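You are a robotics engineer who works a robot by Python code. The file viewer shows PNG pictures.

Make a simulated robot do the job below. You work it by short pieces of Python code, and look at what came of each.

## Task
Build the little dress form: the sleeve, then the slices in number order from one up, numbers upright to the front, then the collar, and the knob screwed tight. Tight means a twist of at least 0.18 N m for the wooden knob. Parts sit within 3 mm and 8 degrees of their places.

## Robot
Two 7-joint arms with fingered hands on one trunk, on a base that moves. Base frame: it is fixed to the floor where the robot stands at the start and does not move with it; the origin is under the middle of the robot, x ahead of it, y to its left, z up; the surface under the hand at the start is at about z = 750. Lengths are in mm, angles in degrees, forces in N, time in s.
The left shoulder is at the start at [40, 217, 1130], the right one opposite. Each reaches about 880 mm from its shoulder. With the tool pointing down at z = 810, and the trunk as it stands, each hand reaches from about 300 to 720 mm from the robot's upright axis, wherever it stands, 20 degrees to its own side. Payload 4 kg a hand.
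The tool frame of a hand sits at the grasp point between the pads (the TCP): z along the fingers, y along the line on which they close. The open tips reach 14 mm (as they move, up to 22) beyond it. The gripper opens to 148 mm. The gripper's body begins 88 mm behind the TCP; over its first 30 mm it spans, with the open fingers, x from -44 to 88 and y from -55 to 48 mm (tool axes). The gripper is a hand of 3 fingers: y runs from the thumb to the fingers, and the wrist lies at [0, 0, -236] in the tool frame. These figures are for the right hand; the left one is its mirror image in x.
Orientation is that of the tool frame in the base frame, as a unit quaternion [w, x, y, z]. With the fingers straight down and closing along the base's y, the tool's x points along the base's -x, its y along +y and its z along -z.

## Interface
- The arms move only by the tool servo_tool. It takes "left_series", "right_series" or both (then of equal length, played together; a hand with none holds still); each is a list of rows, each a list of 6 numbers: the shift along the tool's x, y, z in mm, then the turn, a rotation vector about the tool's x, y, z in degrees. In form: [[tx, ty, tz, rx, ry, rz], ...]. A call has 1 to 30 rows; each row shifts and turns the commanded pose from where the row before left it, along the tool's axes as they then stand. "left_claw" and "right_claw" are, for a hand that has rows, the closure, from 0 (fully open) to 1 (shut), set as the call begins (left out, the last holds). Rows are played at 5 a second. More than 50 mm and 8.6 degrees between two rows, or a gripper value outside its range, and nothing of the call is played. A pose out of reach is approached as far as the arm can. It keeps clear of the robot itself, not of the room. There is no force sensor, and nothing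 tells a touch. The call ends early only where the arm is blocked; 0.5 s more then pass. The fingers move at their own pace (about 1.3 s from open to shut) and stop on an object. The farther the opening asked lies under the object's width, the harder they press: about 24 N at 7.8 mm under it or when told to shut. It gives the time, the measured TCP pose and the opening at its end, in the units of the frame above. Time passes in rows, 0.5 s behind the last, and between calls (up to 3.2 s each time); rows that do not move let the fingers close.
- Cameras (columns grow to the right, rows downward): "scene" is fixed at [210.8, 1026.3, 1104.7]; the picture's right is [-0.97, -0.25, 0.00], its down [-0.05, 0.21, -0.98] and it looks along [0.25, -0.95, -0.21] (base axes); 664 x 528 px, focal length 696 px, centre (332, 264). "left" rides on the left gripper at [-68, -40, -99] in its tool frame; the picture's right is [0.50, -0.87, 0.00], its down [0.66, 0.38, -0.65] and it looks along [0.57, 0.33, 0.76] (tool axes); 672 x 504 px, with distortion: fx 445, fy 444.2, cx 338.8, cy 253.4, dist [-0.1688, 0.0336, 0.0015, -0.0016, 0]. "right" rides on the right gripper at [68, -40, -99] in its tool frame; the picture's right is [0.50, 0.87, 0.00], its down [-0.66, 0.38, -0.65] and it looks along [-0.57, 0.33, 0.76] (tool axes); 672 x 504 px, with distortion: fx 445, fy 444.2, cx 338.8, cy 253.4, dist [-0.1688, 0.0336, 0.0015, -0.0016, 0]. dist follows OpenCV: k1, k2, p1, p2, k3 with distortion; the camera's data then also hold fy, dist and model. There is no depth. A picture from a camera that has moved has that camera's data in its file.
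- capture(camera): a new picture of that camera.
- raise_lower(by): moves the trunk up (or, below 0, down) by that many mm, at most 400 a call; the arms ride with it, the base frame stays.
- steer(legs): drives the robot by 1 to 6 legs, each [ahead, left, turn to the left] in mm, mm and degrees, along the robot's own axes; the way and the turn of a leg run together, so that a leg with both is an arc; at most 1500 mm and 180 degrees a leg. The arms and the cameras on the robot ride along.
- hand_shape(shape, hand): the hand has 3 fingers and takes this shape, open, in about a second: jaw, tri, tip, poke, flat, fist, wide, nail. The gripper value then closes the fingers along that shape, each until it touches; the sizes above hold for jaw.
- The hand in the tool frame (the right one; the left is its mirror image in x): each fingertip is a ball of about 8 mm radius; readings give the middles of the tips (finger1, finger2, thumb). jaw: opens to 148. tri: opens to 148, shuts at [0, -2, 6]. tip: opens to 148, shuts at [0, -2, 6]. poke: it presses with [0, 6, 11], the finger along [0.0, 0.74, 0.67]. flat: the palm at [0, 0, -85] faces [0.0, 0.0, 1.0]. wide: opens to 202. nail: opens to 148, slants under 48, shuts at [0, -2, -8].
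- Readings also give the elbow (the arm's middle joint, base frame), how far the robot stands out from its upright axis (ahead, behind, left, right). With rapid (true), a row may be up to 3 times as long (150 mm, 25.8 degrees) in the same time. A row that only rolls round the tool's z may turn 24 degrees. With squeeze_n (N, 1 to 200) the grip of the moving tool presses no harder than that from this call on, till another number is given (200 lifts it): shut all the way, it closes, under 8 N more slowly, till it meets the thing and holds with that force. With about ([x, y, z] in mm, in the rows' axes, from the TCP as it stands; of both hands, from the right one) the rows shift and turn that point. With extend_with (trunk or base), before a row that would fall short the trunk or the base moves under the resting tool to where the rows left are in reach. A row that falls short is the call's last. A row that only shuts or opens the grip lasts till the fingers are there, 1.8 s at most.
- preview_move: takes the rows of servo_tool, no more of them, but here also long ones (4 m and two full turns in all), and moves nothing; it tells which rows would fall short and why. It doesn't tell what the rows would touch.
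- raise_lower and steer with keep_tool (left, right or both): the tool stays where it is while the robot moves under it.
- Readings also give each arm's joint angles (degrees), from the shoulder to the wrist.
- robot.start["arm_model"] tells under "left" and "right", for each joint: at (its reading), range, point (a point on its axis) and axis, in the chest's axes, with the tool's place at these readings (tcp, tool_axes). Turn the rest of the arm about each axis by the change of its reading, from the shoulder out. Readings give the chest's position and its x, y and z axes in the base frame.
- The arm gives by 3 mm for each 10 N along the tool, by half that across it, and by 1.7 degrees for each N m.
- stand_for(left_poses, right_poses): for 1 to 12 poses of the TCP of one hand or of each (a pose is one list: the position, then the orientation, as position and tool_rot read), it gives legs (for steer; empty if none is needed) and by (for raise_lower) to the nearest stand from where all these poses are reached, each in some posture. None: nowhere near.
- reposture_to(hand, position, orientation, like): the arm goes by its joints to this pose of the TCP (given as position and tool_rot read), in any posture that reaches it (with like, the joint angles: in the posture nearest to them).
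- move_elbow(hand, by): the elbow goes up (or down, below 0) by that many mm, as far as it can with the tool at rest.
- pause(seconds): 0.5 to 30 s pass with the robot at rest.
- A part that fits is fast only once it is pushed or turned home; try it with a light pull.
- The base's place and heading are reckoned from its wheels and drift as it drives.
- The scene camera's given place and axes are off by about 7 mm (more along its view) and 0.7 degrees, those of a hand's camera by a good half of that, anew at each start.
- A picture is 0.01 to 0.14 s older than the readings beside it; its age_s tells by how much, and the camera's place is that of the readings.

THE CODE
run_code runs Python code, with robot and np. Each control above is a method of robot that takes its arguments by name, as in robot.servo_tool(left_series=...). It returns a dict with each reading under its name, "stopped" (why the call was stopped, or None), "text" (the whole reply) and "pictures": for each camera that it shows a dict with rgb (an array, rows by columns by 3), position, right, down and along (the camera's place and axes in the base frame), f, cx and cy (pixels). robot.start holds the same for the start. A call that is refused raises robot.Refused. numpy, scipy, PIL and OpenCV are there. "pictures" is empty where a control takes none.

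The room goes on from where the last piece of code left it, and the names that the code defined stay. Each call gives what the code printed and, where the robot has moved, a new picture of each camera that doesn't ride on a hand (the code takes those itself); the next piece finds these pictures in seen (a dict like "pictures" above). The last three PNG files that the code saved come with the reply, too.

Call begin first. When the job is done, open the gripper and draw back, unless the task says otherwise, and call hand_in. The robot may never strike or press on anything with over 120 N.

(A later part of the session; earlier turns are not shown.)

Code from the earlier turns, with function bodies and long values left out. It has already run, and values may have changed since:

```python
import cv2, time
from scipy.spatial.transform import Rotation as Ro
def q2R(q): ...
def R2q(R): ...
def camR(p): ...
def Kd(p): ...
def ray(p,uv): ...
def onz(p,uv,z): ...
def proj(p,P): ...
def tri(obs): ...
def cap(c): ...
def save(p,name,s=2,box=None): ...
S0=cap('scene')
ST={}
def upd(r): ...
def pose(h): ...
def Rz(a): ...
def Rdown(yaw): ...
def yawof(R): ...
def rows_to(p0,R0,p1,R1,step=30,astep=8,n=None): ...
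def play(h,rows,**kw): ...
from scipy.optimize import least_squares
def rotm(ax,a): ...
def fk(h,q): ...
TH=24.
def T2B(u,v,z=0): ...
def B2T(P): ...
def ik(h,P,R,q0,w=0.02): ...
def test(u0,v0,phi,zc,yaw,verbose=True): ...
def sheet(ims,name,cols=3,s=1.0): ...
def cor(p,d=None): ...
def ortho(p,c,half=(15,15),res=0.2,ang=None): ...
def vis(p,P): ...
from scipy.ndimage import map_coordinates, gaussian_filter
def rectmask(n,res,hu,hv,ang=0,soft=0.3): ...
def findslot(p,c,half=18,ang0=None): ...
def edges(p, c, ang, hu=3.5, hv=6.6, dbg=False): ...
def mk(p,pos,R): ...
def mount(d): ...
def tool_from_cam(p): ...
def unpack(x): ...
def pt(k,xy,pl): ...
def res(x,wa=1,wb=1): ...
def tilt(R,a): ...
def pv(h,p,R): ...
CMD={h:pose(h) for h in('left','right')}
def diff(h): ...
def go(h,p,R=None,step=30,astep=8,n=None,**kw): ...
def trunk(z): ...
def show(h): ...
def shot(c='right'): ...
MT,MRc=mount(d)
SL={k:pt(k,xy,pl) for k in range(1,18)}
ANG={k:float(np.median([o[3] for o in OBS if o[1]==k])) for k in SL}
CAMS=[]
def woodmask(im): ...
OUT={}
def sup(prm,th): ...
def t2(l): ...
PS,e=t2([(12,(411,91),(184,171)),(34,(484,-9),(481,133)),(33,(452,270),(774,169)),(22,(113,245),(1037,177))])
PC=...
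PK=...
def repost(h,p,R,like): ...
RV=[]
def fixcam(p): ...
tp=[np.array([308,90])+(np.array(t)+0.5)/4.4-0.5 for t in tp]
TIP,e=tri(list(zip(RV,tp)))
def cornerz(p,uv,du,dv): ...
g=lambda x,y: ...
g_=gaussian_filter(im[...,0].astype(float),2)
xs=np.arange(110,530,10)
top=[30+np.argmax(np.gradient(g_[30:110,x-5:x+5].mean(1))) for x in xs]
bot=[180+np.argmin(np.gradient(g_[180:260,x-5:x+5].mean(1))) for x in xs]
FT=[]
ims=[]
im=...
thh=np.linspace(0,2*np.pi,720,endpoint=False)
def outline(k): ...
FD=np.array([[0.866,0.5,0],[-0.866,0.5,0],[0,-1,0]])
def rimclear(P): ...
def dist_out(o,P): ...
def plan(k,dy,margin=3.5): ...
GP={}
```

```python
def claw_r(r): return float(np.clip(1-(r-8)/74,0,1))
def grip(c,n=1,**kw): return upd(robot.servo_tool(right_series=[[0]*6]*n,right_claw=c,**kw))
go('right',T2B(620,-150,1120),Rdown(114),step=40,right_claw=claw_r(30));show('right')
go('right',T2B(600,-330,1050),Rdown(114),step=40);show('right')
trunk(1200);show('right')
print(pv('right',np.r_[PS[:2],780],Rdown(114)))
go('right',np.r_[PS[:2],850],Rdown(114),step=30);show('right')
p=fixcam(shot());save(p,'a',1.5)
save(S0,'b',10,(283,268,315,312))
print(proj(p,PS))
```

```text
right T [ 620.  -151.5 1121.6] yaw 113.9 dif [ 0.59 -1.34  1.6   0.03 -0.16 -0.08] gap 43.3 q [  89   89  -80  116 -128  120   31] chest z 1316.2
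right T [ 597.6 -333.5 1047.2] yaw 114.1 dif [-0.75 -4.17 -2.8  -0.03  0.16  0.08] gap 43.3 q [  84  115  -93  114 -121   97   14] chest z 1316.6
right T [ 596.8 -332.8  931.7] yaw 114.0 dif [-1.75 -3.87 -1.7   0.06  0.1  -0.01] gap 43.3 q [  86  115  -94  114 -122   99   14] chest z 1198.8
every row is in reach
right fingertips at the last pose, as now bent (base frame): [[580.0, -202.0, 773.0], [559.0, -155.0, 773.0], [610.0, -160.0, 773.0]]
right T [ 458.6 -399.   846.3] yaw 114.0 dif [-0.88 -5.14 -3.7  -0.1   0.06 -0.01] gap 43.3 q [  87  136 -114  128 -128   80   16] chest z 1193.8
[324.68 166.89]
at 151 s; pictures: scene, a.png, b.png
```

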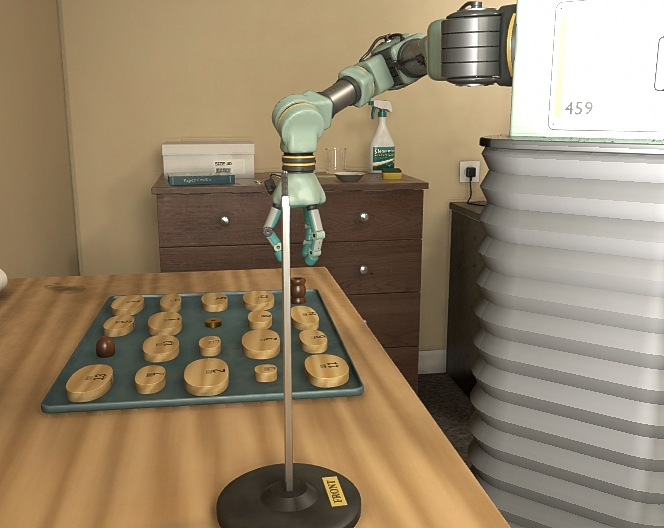

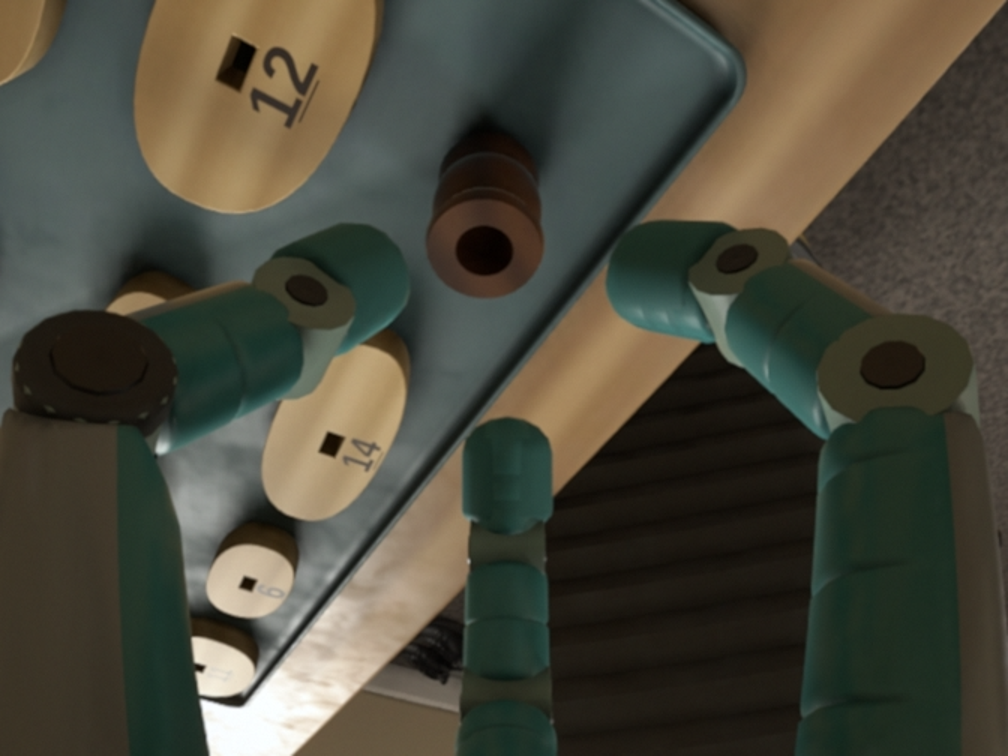

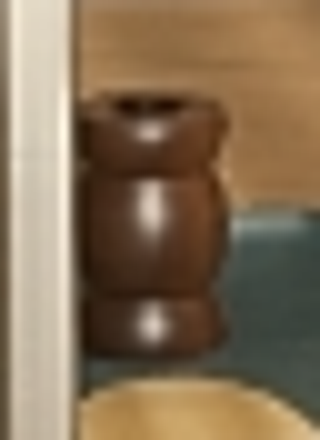

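```python
def rel(d,yaw=0,h='right',**kw):
    return go(h,CMD[h][0]+np.array(d,float),Rz(yaw)@CMD[h][1],**kw)
def holecentre(p,c,rad,res=0.1,ch=0):
    # centre of a dark round hole on the plane of c
    n=int((rad+2.5)/res);t=np.hypot(*np.meshgrid(np.arange(-n,n+1),np.arange(-n,n+1)))*res
    t=(1/(1+np.exp(-(t-rad)/0.25))).astype(np.float32)
    im=ortho(p,c,(rad+10,rad+10),res)[...,ch].astype(np.float32)
    m=cv2.matchTemplate(im,t,cv2.TM_CCOEFF_NORMED);_,mx,_,loc=cv2.minMaxLoc(m);N=im.shape[0]//2
    return c+Rz(TH)@[-(loc[1]+n-N)*res,-(loc[0]+n-N)*res,0],mx
c,mx=holecentre(p,PS,6.9);print(c-PS,mx)
rel(np.r_[c[:2],820]-p['Pf'],step=15)
p=fixcam(shot());c,mx=holecentre(p,PS,6.9);print(c-PS,mx,c-p['Pf'])
rel(np.r_[c[:2],793]-p['Pf'],step=10)
p=fixcam(shot());c,mx=holecentre(p,PS,6.9);print(c-PS,mx,c-p['Pf']);pa=p
r=grip(1.0,squeeze_n=15);print(r['text'])
p=fixcam(shot());c,mx=holecentre(p,PS,6.9);print(c-PS,mx,c-p['Pf']);pb=p
rel([0,0,40],step=10)
p=fixcam(shot());show('right')
sheet([pa,pb,p],'a',3,0.8)
```

```text
[0.39 0.61 0.  ] 0.9817855954170227
[-1.34  0.06  0.  ] 0.9649553298950195 [ -1.65   0.23 -23.09]
[-0.01 -0.22  0.  ] 0.973979115486145 [ 2.16 -2.17  6.76]
t: 156.6
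left_position: [-69.9, 427.4, 1211.9]
left_tool_rot: [0.0, 0.921, -0.39, -0.002]
left_finger_gap: 147.8
left_shape: jaw
left_fingertips: [[-71.4, 41.3, 6.2], [70.6, 41.2, 6.1], [0.5, -81.5, 6.6]]
left_joint angles: [122.9, 53.3, -84.1, 109.3, -119.3, 148.1, -21.7]
left_elbow: [-317.7, 372.5, 1327.1]
right_position: [580.8, -170.9, 791.6]
right_tool_rot: [0.001, 0.839, -0.545, 0.0]
right_finger_gap: 23.5
right_shape: jaw
right_fingertips: [[16.7, 12.7, 5.9], [-14.0, 7.8, 6.6], [0.1, -20.3, 5.7]]
right_joint angles: [92.9, 132.7, -126.4, 123.9, -133.4, 74.6, 21.5]
right_elbow: [458.8, -381.0, 1162.3]
right joints allow a turn about the tool's z of: [180.0, -280.0]
trunk travel left (down, up): [-363.0, 142.0]
robot x, y, heading: [52.8, -27.3, 69.1]
stands out: [470.0, 276.0, 560.0, 647.0]
chest position: [57.4, -26.6, 1193.7]
chest axes: [[0.3587, 0.9334, -0.0016], [-0.9334, 0.3587, 0.0006], [0.0012, 0.0013, 1.0]]
[ 0.2  -0.46  0.  ] 0.9600709080696106 [ 2.36 -2.29  6.68]
right T [ 462.3 -390.2  831.8] yaw 114.0 dif [-1.09 -1.93 -3.57 -0.1   0.06 -0.01] gap 23.5 q [  88  134 -117  128 -129   78   20] chest z 1193.7
at 159 s; pictures: scene, a.png
```

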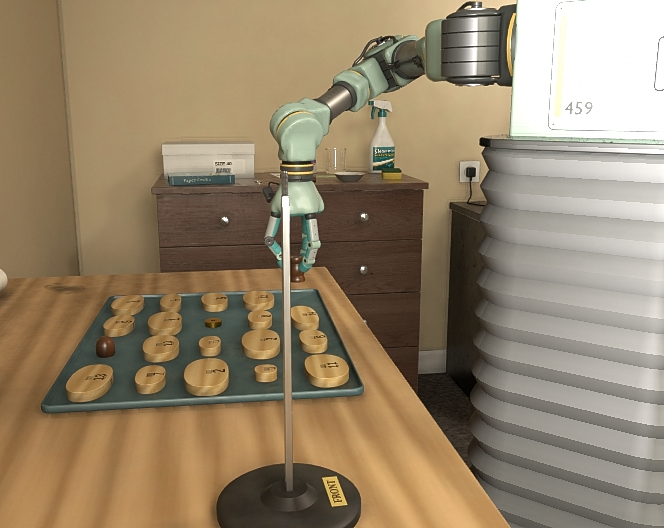

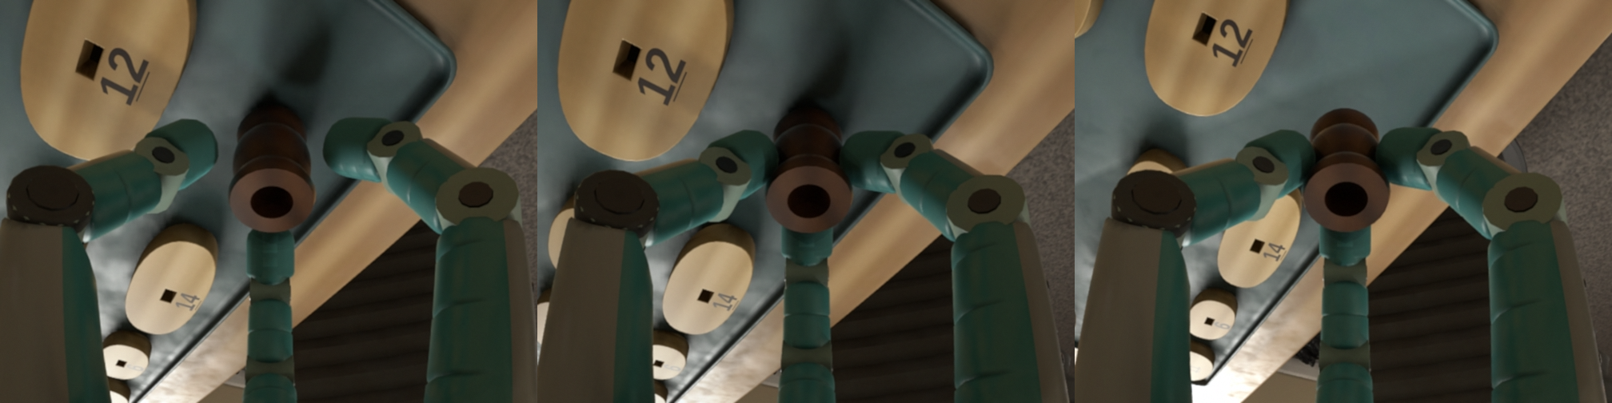

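```python
HOLD=pb['Rf'].T@(c-pb['Pf']);print(HOLD)
rel([0,0,70],step=25)
go('right',T2B(580,-330,950),step=35);trunk(1315);show('right')
go('right',T2B(620,-150,1130),step=35);show('right')
go('right',T2B(580,150,1130),step=35);show('right')
R=Rdown(114);tg=TIP+[0,0,45+15]-R@HOLD
go('right',np.r_[tg[:2],1130],R,step=25)
p=fixcam(shot());rel(tg-p['Pf'],step=10)
p=fixcam(shot());show('right');print(tg-p['Pf'])
s=cap('scene')
save(p,'a',1.5);save(s,'b',6,(230,90,340,220))
```

```text
[ 3.06 -1.22 -6.68]
right T [ 573.3 -330.9 1065.2] yaw 114.1 dif [-5.78 -3.54 -3.1  -0.03  0.16  0.08] gap 22.4 q [  77  118  -87  119 -117   95   18] chest z 1315.6
right T [ 615.2 -152.8 1127.8] yaw 114.0 dif [-3.21 -4.54 -2.2  -0.1   0.06 -0.01] gap 22.4 q [  74   90  -64  117 -128  122   30] chest z 1316.6
right T [ 574.   148.  1132.8] yaw 114.0 dif [-4.65 -4.24  2.8   0.    0.   -0.01] gap 22.4 q [  84   42  -72   97 -141  132   51] chest z 1321.3
right T [ 547.6  275.  1109.7] yaw 114.0 dif [-5.72 -3.81 -1.13  0.    0.   -0.01] gap 22.5 q [  85   23  -76   76 -141  125   53] chest z 1322.6
[ 0.49 -1.63  0.28]
at 173 s; pictures: scene, a.png, b.png
```

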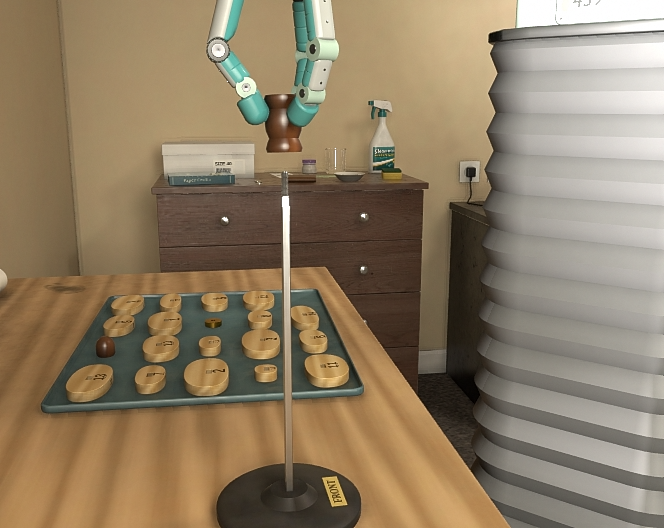

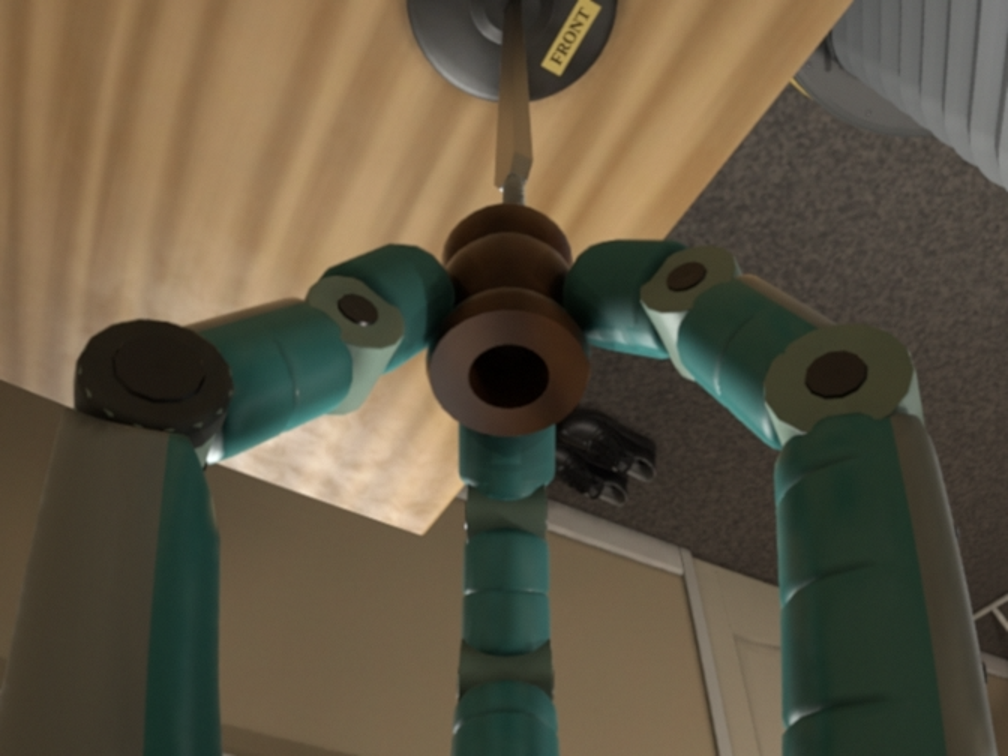

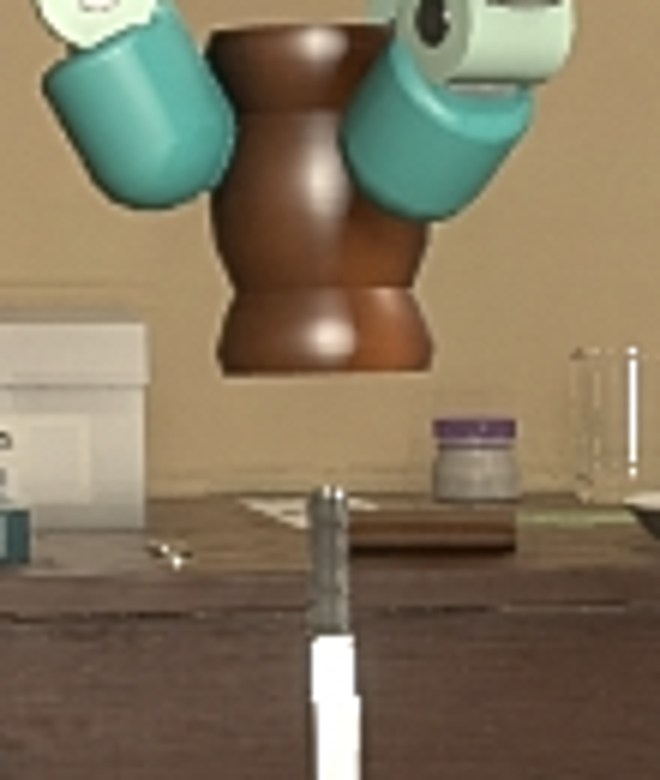

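```python
def scrop(box=(230,110,340,270)):
    s=cap('scene');return s['rgb'][box[1]:box[3],box[0]:box[2]]
rel([0.5,-1.5,-10],step=5);p1=fixcam(shot());s1=scrop();print(tg-p1['Pf'])
rel([0,0,-15],step=3);p2=fixcam(shot());s2=scrop();print(tg-p2['Pf'])
sheet([p1['rgb'][0:330,220:460],p2['rgb'][0:330,220:460]],'a',2,2);sheet([s1,s2],'b',2,4)
```

```text
[0.41 0.56 9.12]
[ 0.15  1.62 24.98]
at 176 s; pictures: scene, a.png, b.png
```

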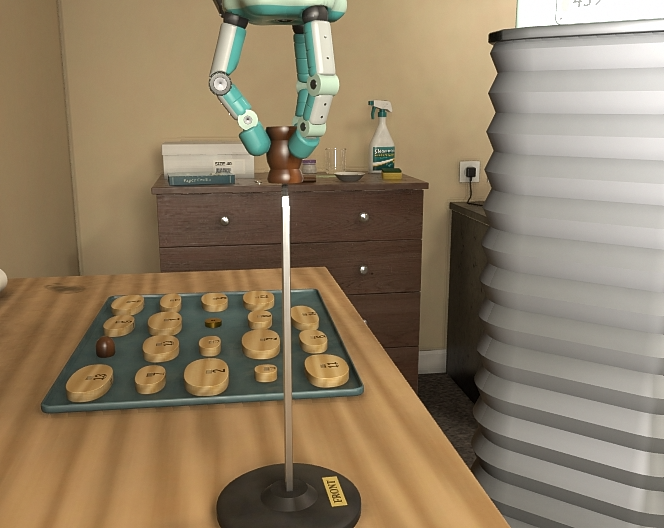

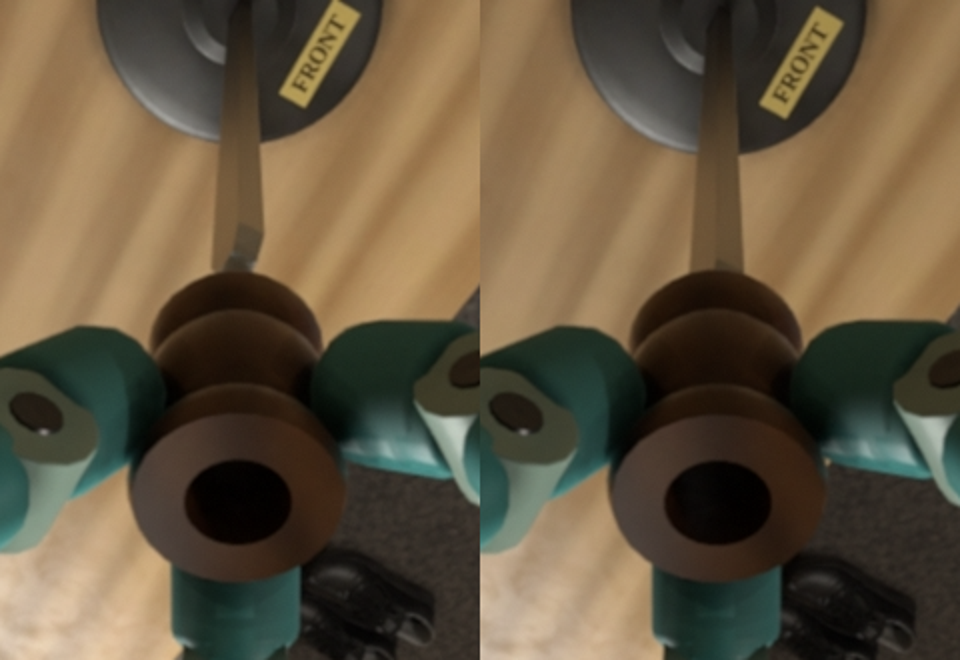

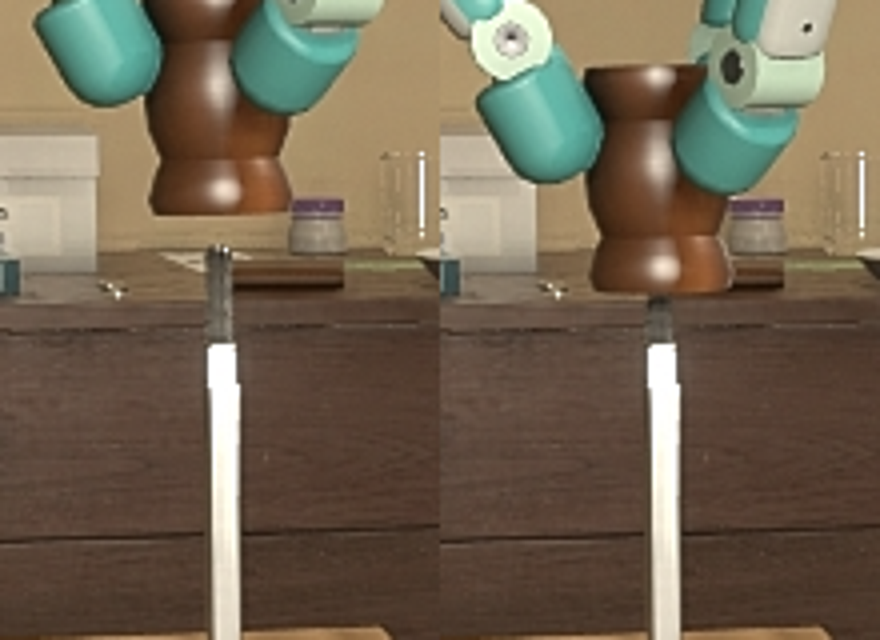

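```python
def inhand_hole(p,hold,rad):
    q=mk(p,MT,MRc) # camera in the tool frame
    # work in a frame with tool pointing down, yaw 114
    R=Rdown(114);q=mk(p,R@MT,R@MRc);c,mx=holecentre(q,R@hold,rad);return R.T@c-hold,mx
rel([0,0.6,-14],step=2);p1=fixcam(shot());s1=scrop();print(tg-p1['Pf'],inhand_hole(p1,HOLD,6.9))
rel([0,0,-14],step=2);p2=fixcam(shot());s2=scrop();print(tg-p2['Pf'],inhand_hole(p2,HOLD,6.9))
sheet([p1['rgb'][0:330,220:460],p2['rgb'][0:330,220:460]],'a',2,1.5);sheet([s1,s2],'b',2,3)
```

```text
[ 0.77 -0.6  39.4 ] (array([ 0. , -0.2,  0. ]), 0.9361263513565063)
[ 0.63 -0.37 53.36] (array([-0.2, -0.4,  0. ]), 0.9307040572166443)
at 182 s; pictures: scene, a.png, b.png
```

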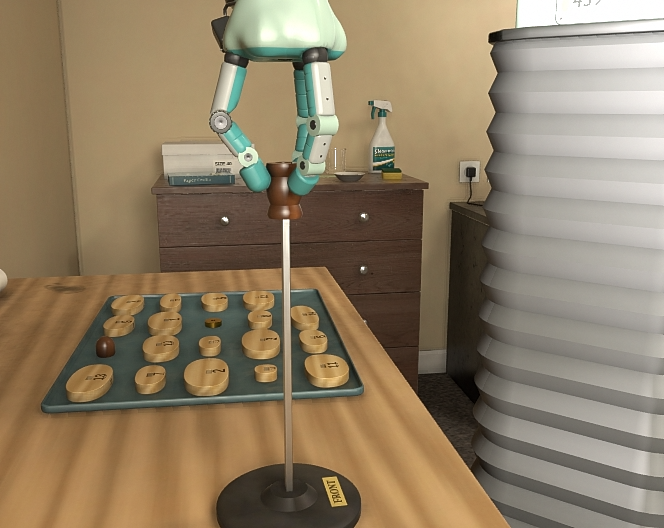

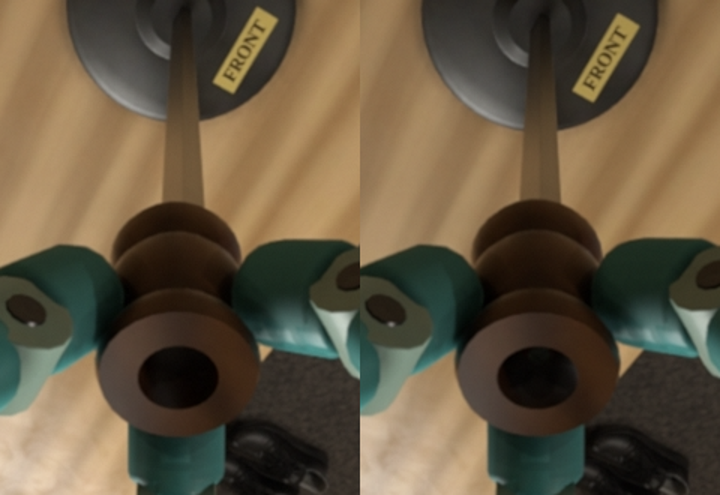

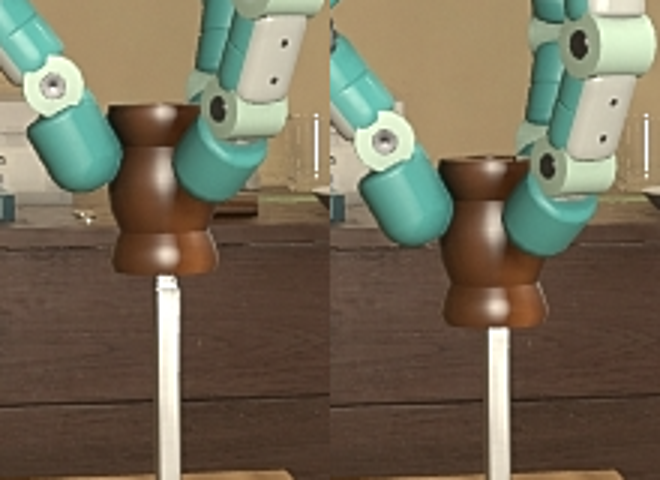

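```python
rel([0.3,0,-30],step=4);p1=fixcam(shot());print(tg-p1['Pf'],inhand_hole(p1,HOLD,6.9))
rel([0,0,-36],step=4);p2=fixcam(shot());print(tg-p2['Pf'],inhand_hole(p2,HOLD,6.9))
s1=cap('scene')
grip(claw_r(32));p3=fixcam(shot())
sheet([p1,p2,p3],'a',3,0.7)
```

```text
[ 0.13 -0.14 83.93] (array([3.3, 6.4, 0. ]), 0.40146660804748535)
[  0.13   0.29 119.76] (array([-0.2, -1.2,  0. ]), 0.7078739404678345)
at 189 s; pictures: scene, a.png
```

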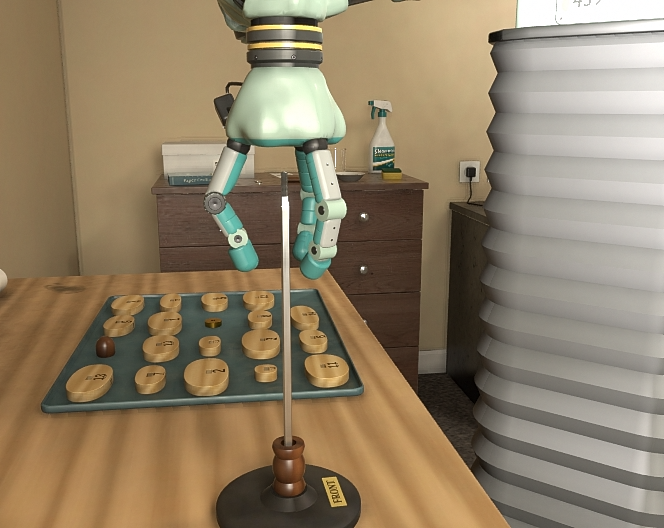

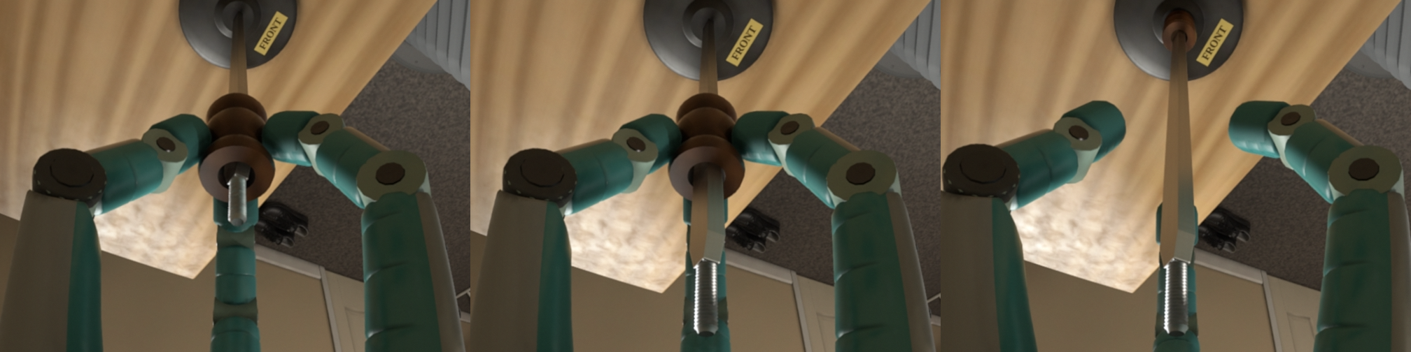

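```python
rel([0,0,100],step=20)
pr=fixcam(shot());show('right')
def rodx(s,rows):
    im=s['rgb'].astype(float).mean(2);out=[]
    for r0,r1 in rows:
        pr_=im[r0:r1,275:300].mean(0);w=np.clip(pr_-np.median(pr_),0,None);w[w<0.15*w.max()]=0;out.append(275+(w*np.arange(25)).sum()/w.sum())
    return np.array(out)
s=cap('scene');print(rodx(S0,[(215,235),(240,262)]),rodx(s,[(215,235),(240,262)]))
def shift(a,b,box):
    A=a['rgb'][box[1]:box[3],box[0]:box[2]].astype(np.float32).mean(2);B=b['rgb'][box[1]:box[3],box[0]:box[2]].astype(np.float32).mean(2)
    w=np.eye(2,3,dtype=np.float32);cc,w=cv2.findTransformECC(A,B,w,cv2.MOTION_TRANSLATION);return w[:,2]
print('label shift px',shift(S0,s,(316,468,366,520)))
def Rleft(az):
    z=Rz(az)[:,0];up=np.array([0,0,1.]);A=np.array([[0.862,0.507,0],[-0.507,0.862,0],[0,0,1]]).T;B=np.array([up,np.cross(z,up),z]).T
    return Ro.from_matrix(B@A.T).as_matrix()
RL=Rleft(-1);PL=TIP-160*RL[:,2];print(PL);CMD['left']=pose('left');show('left')
print(pv('left',PL-100*RL[:,2]+[0,0,60],RL))
C=np.array(ST['chest axes']).T
for q0 in ([60,60,-60,100,-100,60,0],[30,60,0,100,0,60,0],[60,60,-60,100,80,-60,0],[90,60,-90,100,-60,60,-100]):
    q,e,m=ik('left',C.T@(PL-ST['chest position']),C.T@RL,np.array(q0,float));print(q,e,C@fk('left',q)[2][3]+ST['chest position'])
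```

```text
right T [ 548.2  274.9 1087.7] yaw 113.9 dif [-5.92 -2.81 -4.13  0.    0.   -0.08] gap 46.9 q [  85   23  -79   76 -138  120   56] chest z 1323.9
[285.87 286.03] [285.19 285.68]
label shift px [-0.32  0.35]
[ 231.43  472.51 1056.79]
left T [ 108.7  419.4 1330.6] yaw 134.1 dif [0. 0. 0. 0. 0. 0.] gap 147.8 q [ 121   54  -83  112 -119  147  -19] chest z 1323.9
every row is in reach
left fingertips at the last pose, as now bent (base frame): [[136.0, 404.0, 1075.0], [137.0, 476.0, 1197.0], [138.0, 546.0, 1074.0]]
[ 34.17  35.63 -52.64  93.33 -49.98  31.55  21.96] 0.00016806594489189008 [-243.65  334.09 1078.03]
[ 34.17  35.63 -52.64  93.33 -49.98  31.55  21.96] 0.0001680582193199315 [-243.65  334.09 1078.03]
[ 47.65  40.8  -75.55  93.32  -5.58  25.09 -10.96] 0.04267229542489774 [-253.21  374.   1131.43]
[ 41.24  39.04 -65.02  93.32 -26.99  26.42   6.19] 0.037497752064475684 [-251.58  356.69 1107.09]
at 191 s; pictures: scene
```

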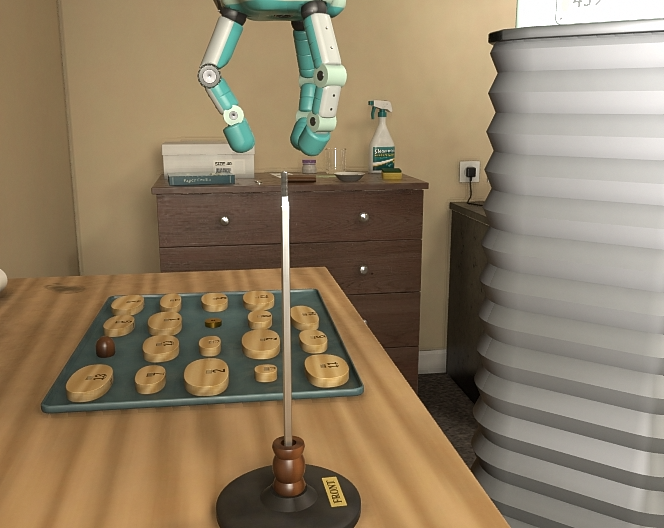

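```python
go('left',PL-100*RL[:,2]+[0,0,60],RL,step=30,left_claw=0.6);show('left')
print(pv('left',PL,RL))
go('left',PL,RL,step=20);show('left');print(ST['left_elbow'],ST['stands out'])
pl_=shot('left');save(pl_,'a',1.5);print(proj(pl_,TIP))
```

```text
left T [ 311.8  381.2 1113.4] yaw 179.2 dif [-1.64  0.84 -3.39  0.05  0.31 -0.01] gap 59.4 q [ 22  44 -28 107 -68  46  38] chest z 1320.8
every row is in reach
left fingertips at the last pose, as now bent (base frame): [[238.0, 439.0, 1040.0], [238.0, 472.0, 1096.0], [239.0, 505.0, 1039.0]]
left T [ 405.6  339.5 1052.8] yaw 179.0 dif [ 1.07  2.59 -3.99 -0.03 -0.02 -0.  ] gap 59.4 q [ 26  29 -38  94 -74  41  34] chest z 1321.0
[-223.3, 301.9, 1038.0] [645.0, 276.0, 459.0, 405.0]
[337.17  70.51]
at 197 s; pictures: scene, a.png
```

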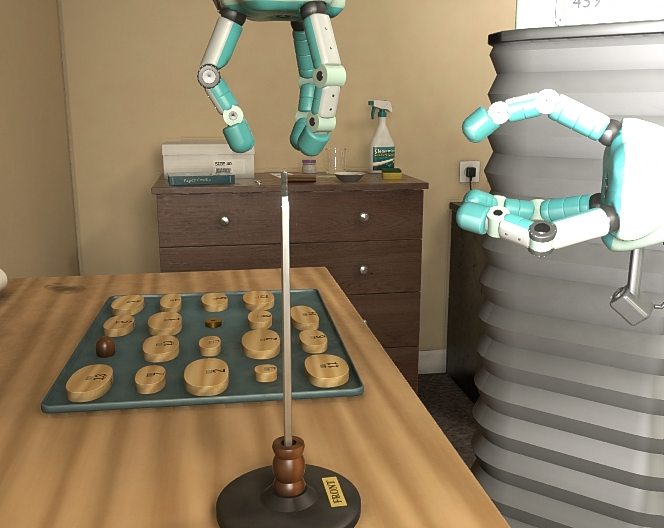

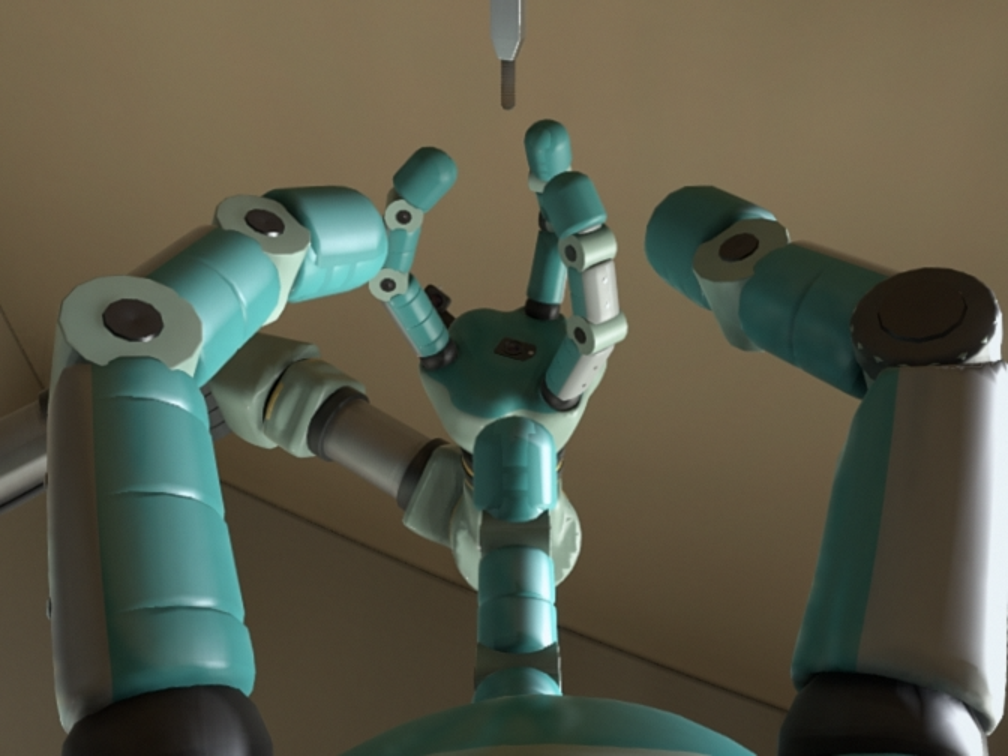

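```python
ZT=766.3
def measure_slice(k,p,c0=None,a0=None):
    c,a,mx=findslot(p,SL[k] if c0 is None else c0,half=14,ang0=ANG[k] if a0 is None else a0)
    c,a,su,sv=edges(p,c,a);return c,a,mx,su,sv
def checkq():
    q=ST['right_joint angles']
    if q[0]<30: print('WARNING posture',q)
def to_tray(k,zt):
    g=GP[k];R=Rdown(g['yaw']);u,v=B2T(g['C'])[:2]
    if B2T(CMD['right'][0])[1]>100:
        go('right',T2B(580,130,1115),step=40,right_claw=claw_r(g['r']+g.get('m',3.5)))
        go('right',T2B(620,-60,1115),R,step=40)
    mid=T2B(np.clip(u,580,700),min(v,-60),1050);go('right',mid,R,step=40)
    trunk(zt)
    t=pv('right',np.r_[g['C'][:2],766],R)
    if not t.startswith('every'): print(t);raise RuntimeError('reach')
    go('right',np.r_[g['C'][:2],835],R,step=35,right_claw=claw_r(g['r']+g.get('m',3.5)));checkq()
def approach(k,zg=768.8):
    g=GP[k]
    for z,st in((800,15),(780,10),(zg,4)):
        p=fixcam(shot());c,a,mx,su,sv=measure_slice(k,p)
        assert mx>0.7 and abs(a-ANG[k])<3,(mx,a)
        tg=np.r_[(c+Rz(ANG[k])[:,0]*(g['off']+g.get('du',0)))[:2],z];d=tg-p['Pf']
        print('  z %.1f'%p['Pf'][2],'seen-map',(c-SL[k])[:2],'ang %.1f'%(a-ANG[k]),'corr',d[:2])
        rel(d,yaw=g['yaw']-yawof(p['Rf']) if z==800 else 0,step=st)
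    p=fixcam(shot());c,a,mx,su,sv=measure_slice(k,p);tg=np.r_[(c+Rz(ANG[k])[:,0]*(g['off']+g.get('du',0)))[:2],zg]
    print('  final err',tg-p['Pf'],'seen-map',(c-SL[k])[:2],'slot %.2f %.2f'%(su,sv));return p
to_tray(1,1160);show('right')
pa=approach(1);show('right');save(pa,'a',1.5);save(cap('scene'),'b',4,(110,250,230,370))
```

```text
right T [ 692.7 -285.1  832.4] yaw 55.4 dif [-6.28 -8.56 -2.6   0.2   0.11 -0.25] gap 76.0 q [  57   96  -79   92 -110   80   76] chest z 1161.8
  z 832.2 seen-map [-0.68 -0.15] ang 0.3 corr [5.3  8.57]
  z 800.1 seen-map [-0.27  0.19] ang 0.0 corr [ 0.15 -0.3 ]
  z 779.6 seen-map [-0.15 -0.27] ang 0.0 corr [-0.39  0.08]
  final err [ 0.07  0.81 -1.1 ] seen-map [0.06 0.53] slot 7.25 13.69
right T [ 701.7 -281.   768.9] yaw 55.4 dif [-4.84 -9.5  -3.    0.3   0.16 -0.38] gap 76.0 q [  52   90  -83   86 -106   69   79] chest z 1161.8
at 213 s; pictures: scene, a.png, b.png
```

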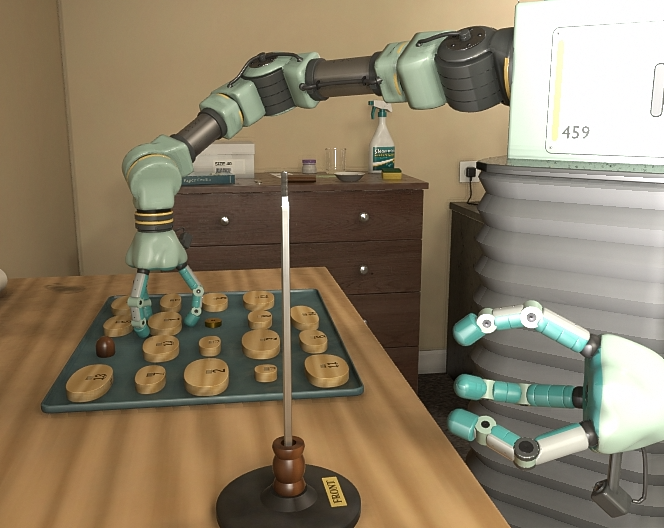

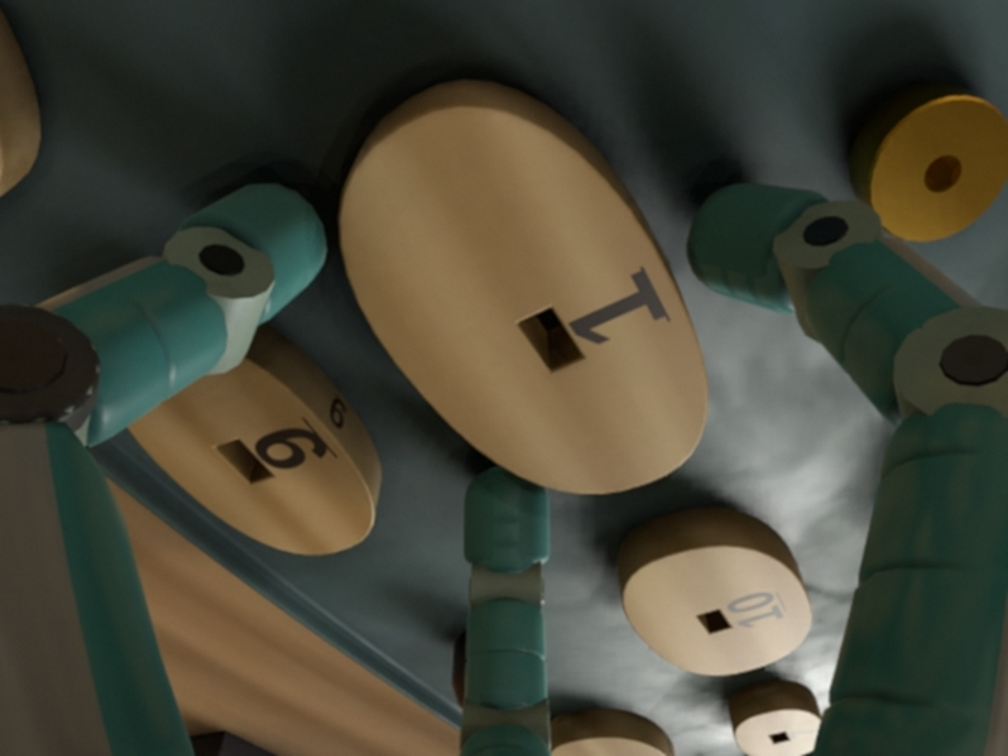

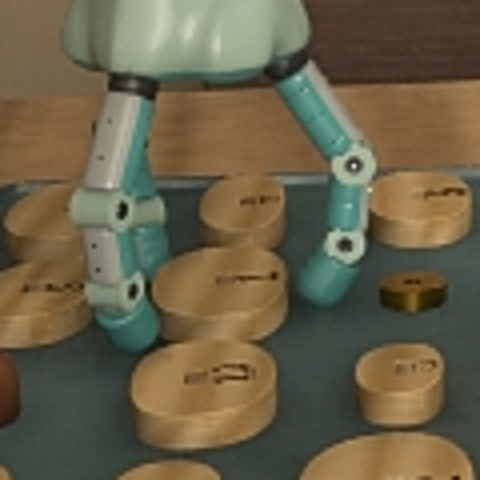

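```python
def sync(p=None,h='right'):
    CMD[h]=(p['Pf'].copy(),p['Rf'].copy()) if p is not None else pose(h)
def inhand(p,H):
    # slot pose in the hand, assuming the height in the hand stays; H: dict(pos in tool frame, dyaw)
    R=Rdown(90);q=mk(p,R@MT,R@MRc)
    c,a,mx=findslot(q,R@H['pos'],half=14,ang0=90-H['dy']);c,a,su,sv=edges(q,c,a)
    return dict(pos=R.T@c,dy=90-a,mx=mx,su=su,sv=sv)
def close_lift(k,p,sq=15):
    c,a,mx,su,sv=measure_slice(k,p)
    H=dict(pos=p['Rf'].T@(c-p['Pf']),dy=yawof(p['Rf'])-a);H=inhand(p,H);print('  before',H['pos'],'%.2f'%H['dy'])
    grip(1.0,squeeze_n=sq);p1=fixcam(shot());H1=inhand(p1,H);print('  closed',H1['pos'],'%.2f'%H1['dy'],'gap',ST['right_finger_gap'],ST['right_fingertips'])
    rel([0,0,10],step=5);rel([0,0,40],step=15);p2=fixcam(shot());H2=inhand(p2,H1);print('  lifted',H2['pos'],'%.2f'%H2['dy'],'mx %.2f slot %.2f %.2f'%(H2['mx'],H2['su'],H2['sv']),'gap',ST['right_finger_gap'])
    sync(p2);return H2,p1,p2
H,p1,p2=close_lift(1,pa);sheet([p1,p2],'a',2,1)
```

```text
before [7.53 5.1  3.49] 29.74
  closed [ 8.39 11.04  3.49] 27.18 gap 58.2 [[37.3, 21.9, 6.0], [-27.7, 12.8, 4.2], [0.2, -33.7, 5.4]]
  lifted [10.9  11.74  3.49] 24.03 mx 0.94 slot 7.38 13.52 gap 57.8
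at 217 s; pictures: scene, a.png
```

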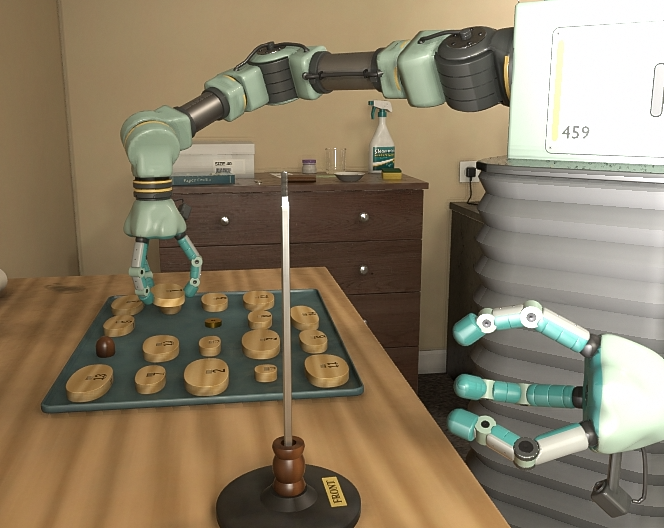

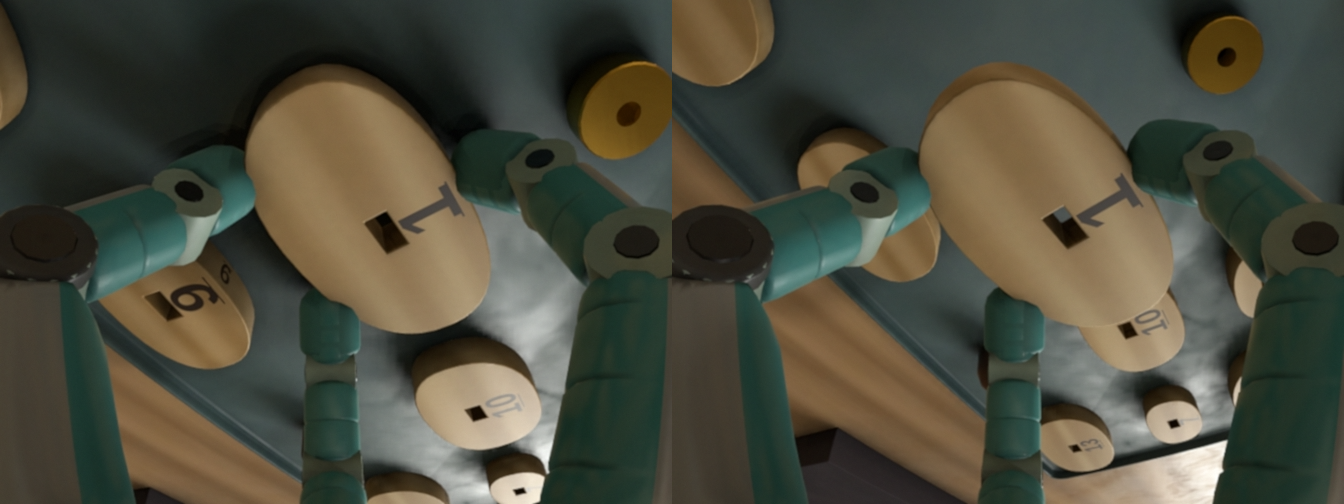

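```python
print(ST['right_fingertips'])
s1=cap('scene');save(s1,'a',8,(120,260,220,330))
rel([0,0,-35],step=12);rel([0,0,-13],step=3)
grip(claw_r(GP[1]['r']+6));p=fixcam(shot());print(p['Pf'])
c,a,mx,su,sv=measure_slice(1,p);print(c-SL[1],a,mx,su,sv)
save(p,'b',1.3)
```

```text
[[40.2, 20.6, 6.0], [-26.1, 17.1, 4.9], [0.0, -32.1, 4.3]]
[754.99  29.15 770.65]
[-8.06 -0.07  0.  ] 33.00915562936548 0.9563161730766296 7.177711145706141 13.504593916915946
at 222 s; pictures: scene, a.png, b.png
```

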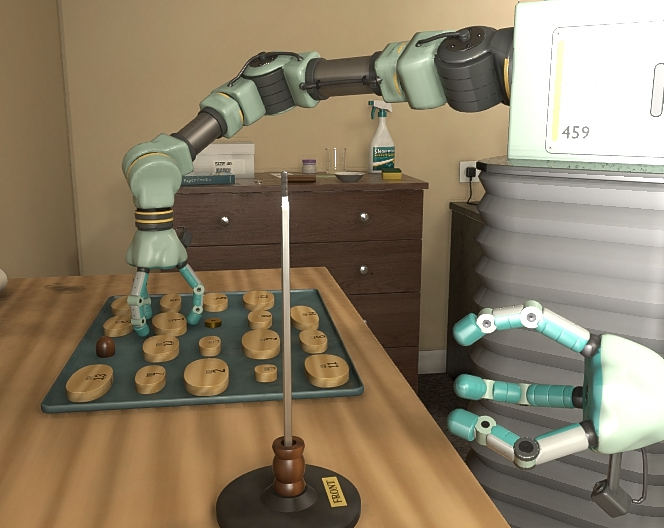

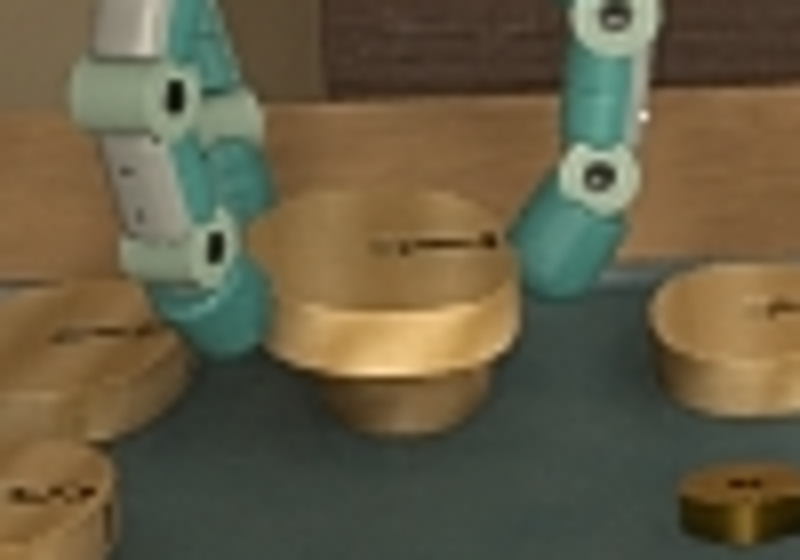

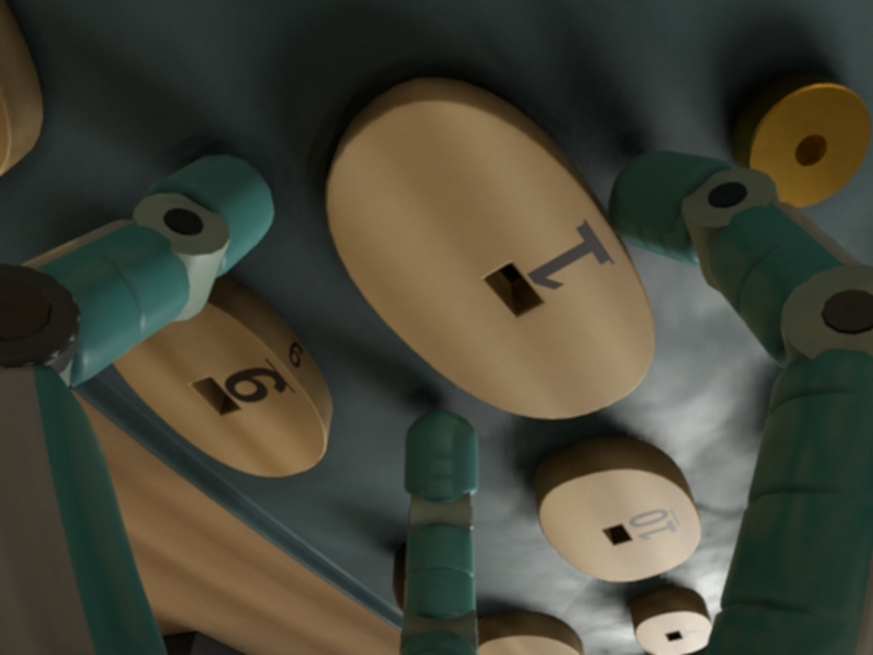

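```python
sync(p);SL[1]=c.copy();ANG[1]=a;GP[1]=plan(1,30);print(GP[1])
rel([0,0,20],step=10);rel(np.r_[(GP[1]['C']-p['Pf'])[:2],0],yaw=GP[1]['yaw']-yawof(p['Rf']),step=5)
grip(claw_r(GP[1]['r']+4))
p=fixcam(shot());c,a,mx,su,sv=measure_slice(1,p);tg=np.r_[(c+Rz(a)[:,0]*GP[1]['off'])[:2],771]
sync(p);go('right',tg,Rdown(a+30),step=5)
p=fixcam(shot());c0_,a,mx,su,sv=measure_slice(1,p);pref=p;print(p['Pf'],tg-p['Pf'])
for i in range(7):
    rel([0,0,-1]);p=fixcam(shot());q=mk(p,pref['position'],camR(pref));c,a,mx,su,sv=measure_slice(1,q)
    ro=(c0_-pref['position']);ro=ro[:2]/np.linalg.norm(ro[:2]);dz=((c-c0_)[:2]@ro)/np.linalg.norm((c0_-pref['position'])[:2])*(pref['position'][2]-ZT)
    print(i+1,'z read %.1f'%p['Pf'][2],'seen drop %.2f'%dz,ST['right_fingertips'])
    if dz<i+1-1.3: break
save(p,'a',1.3)
```

```text
{'C': array([746.43,  30.84, 766.42]), 'off': np.float64(9.479432599893423), 'r': np.float64(42.8596501877427), 'yaw': np.float64(63.00915562936548), 'dy': 30, 'nb': np.float64(10.40041255941702), 'rim': np.float64(78.34295432687532)}
[745.58  33.04 768.69] [ 0.69 -0.56  2.31]
1 z read 769.0 seen drop 0.78 [[39.4, 23.9, 5.5], [-40.5, 23.9, 5.9], [0.2, -46.4, 6.0]]
2 z read 769.0 seen drop 0.62 [[40.1, 22.3, 6.4], [-39.5, 23.0, 6.4], [0.2, -46.4, 6.0]]
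at 229 s; pictures: scene, a.png
```

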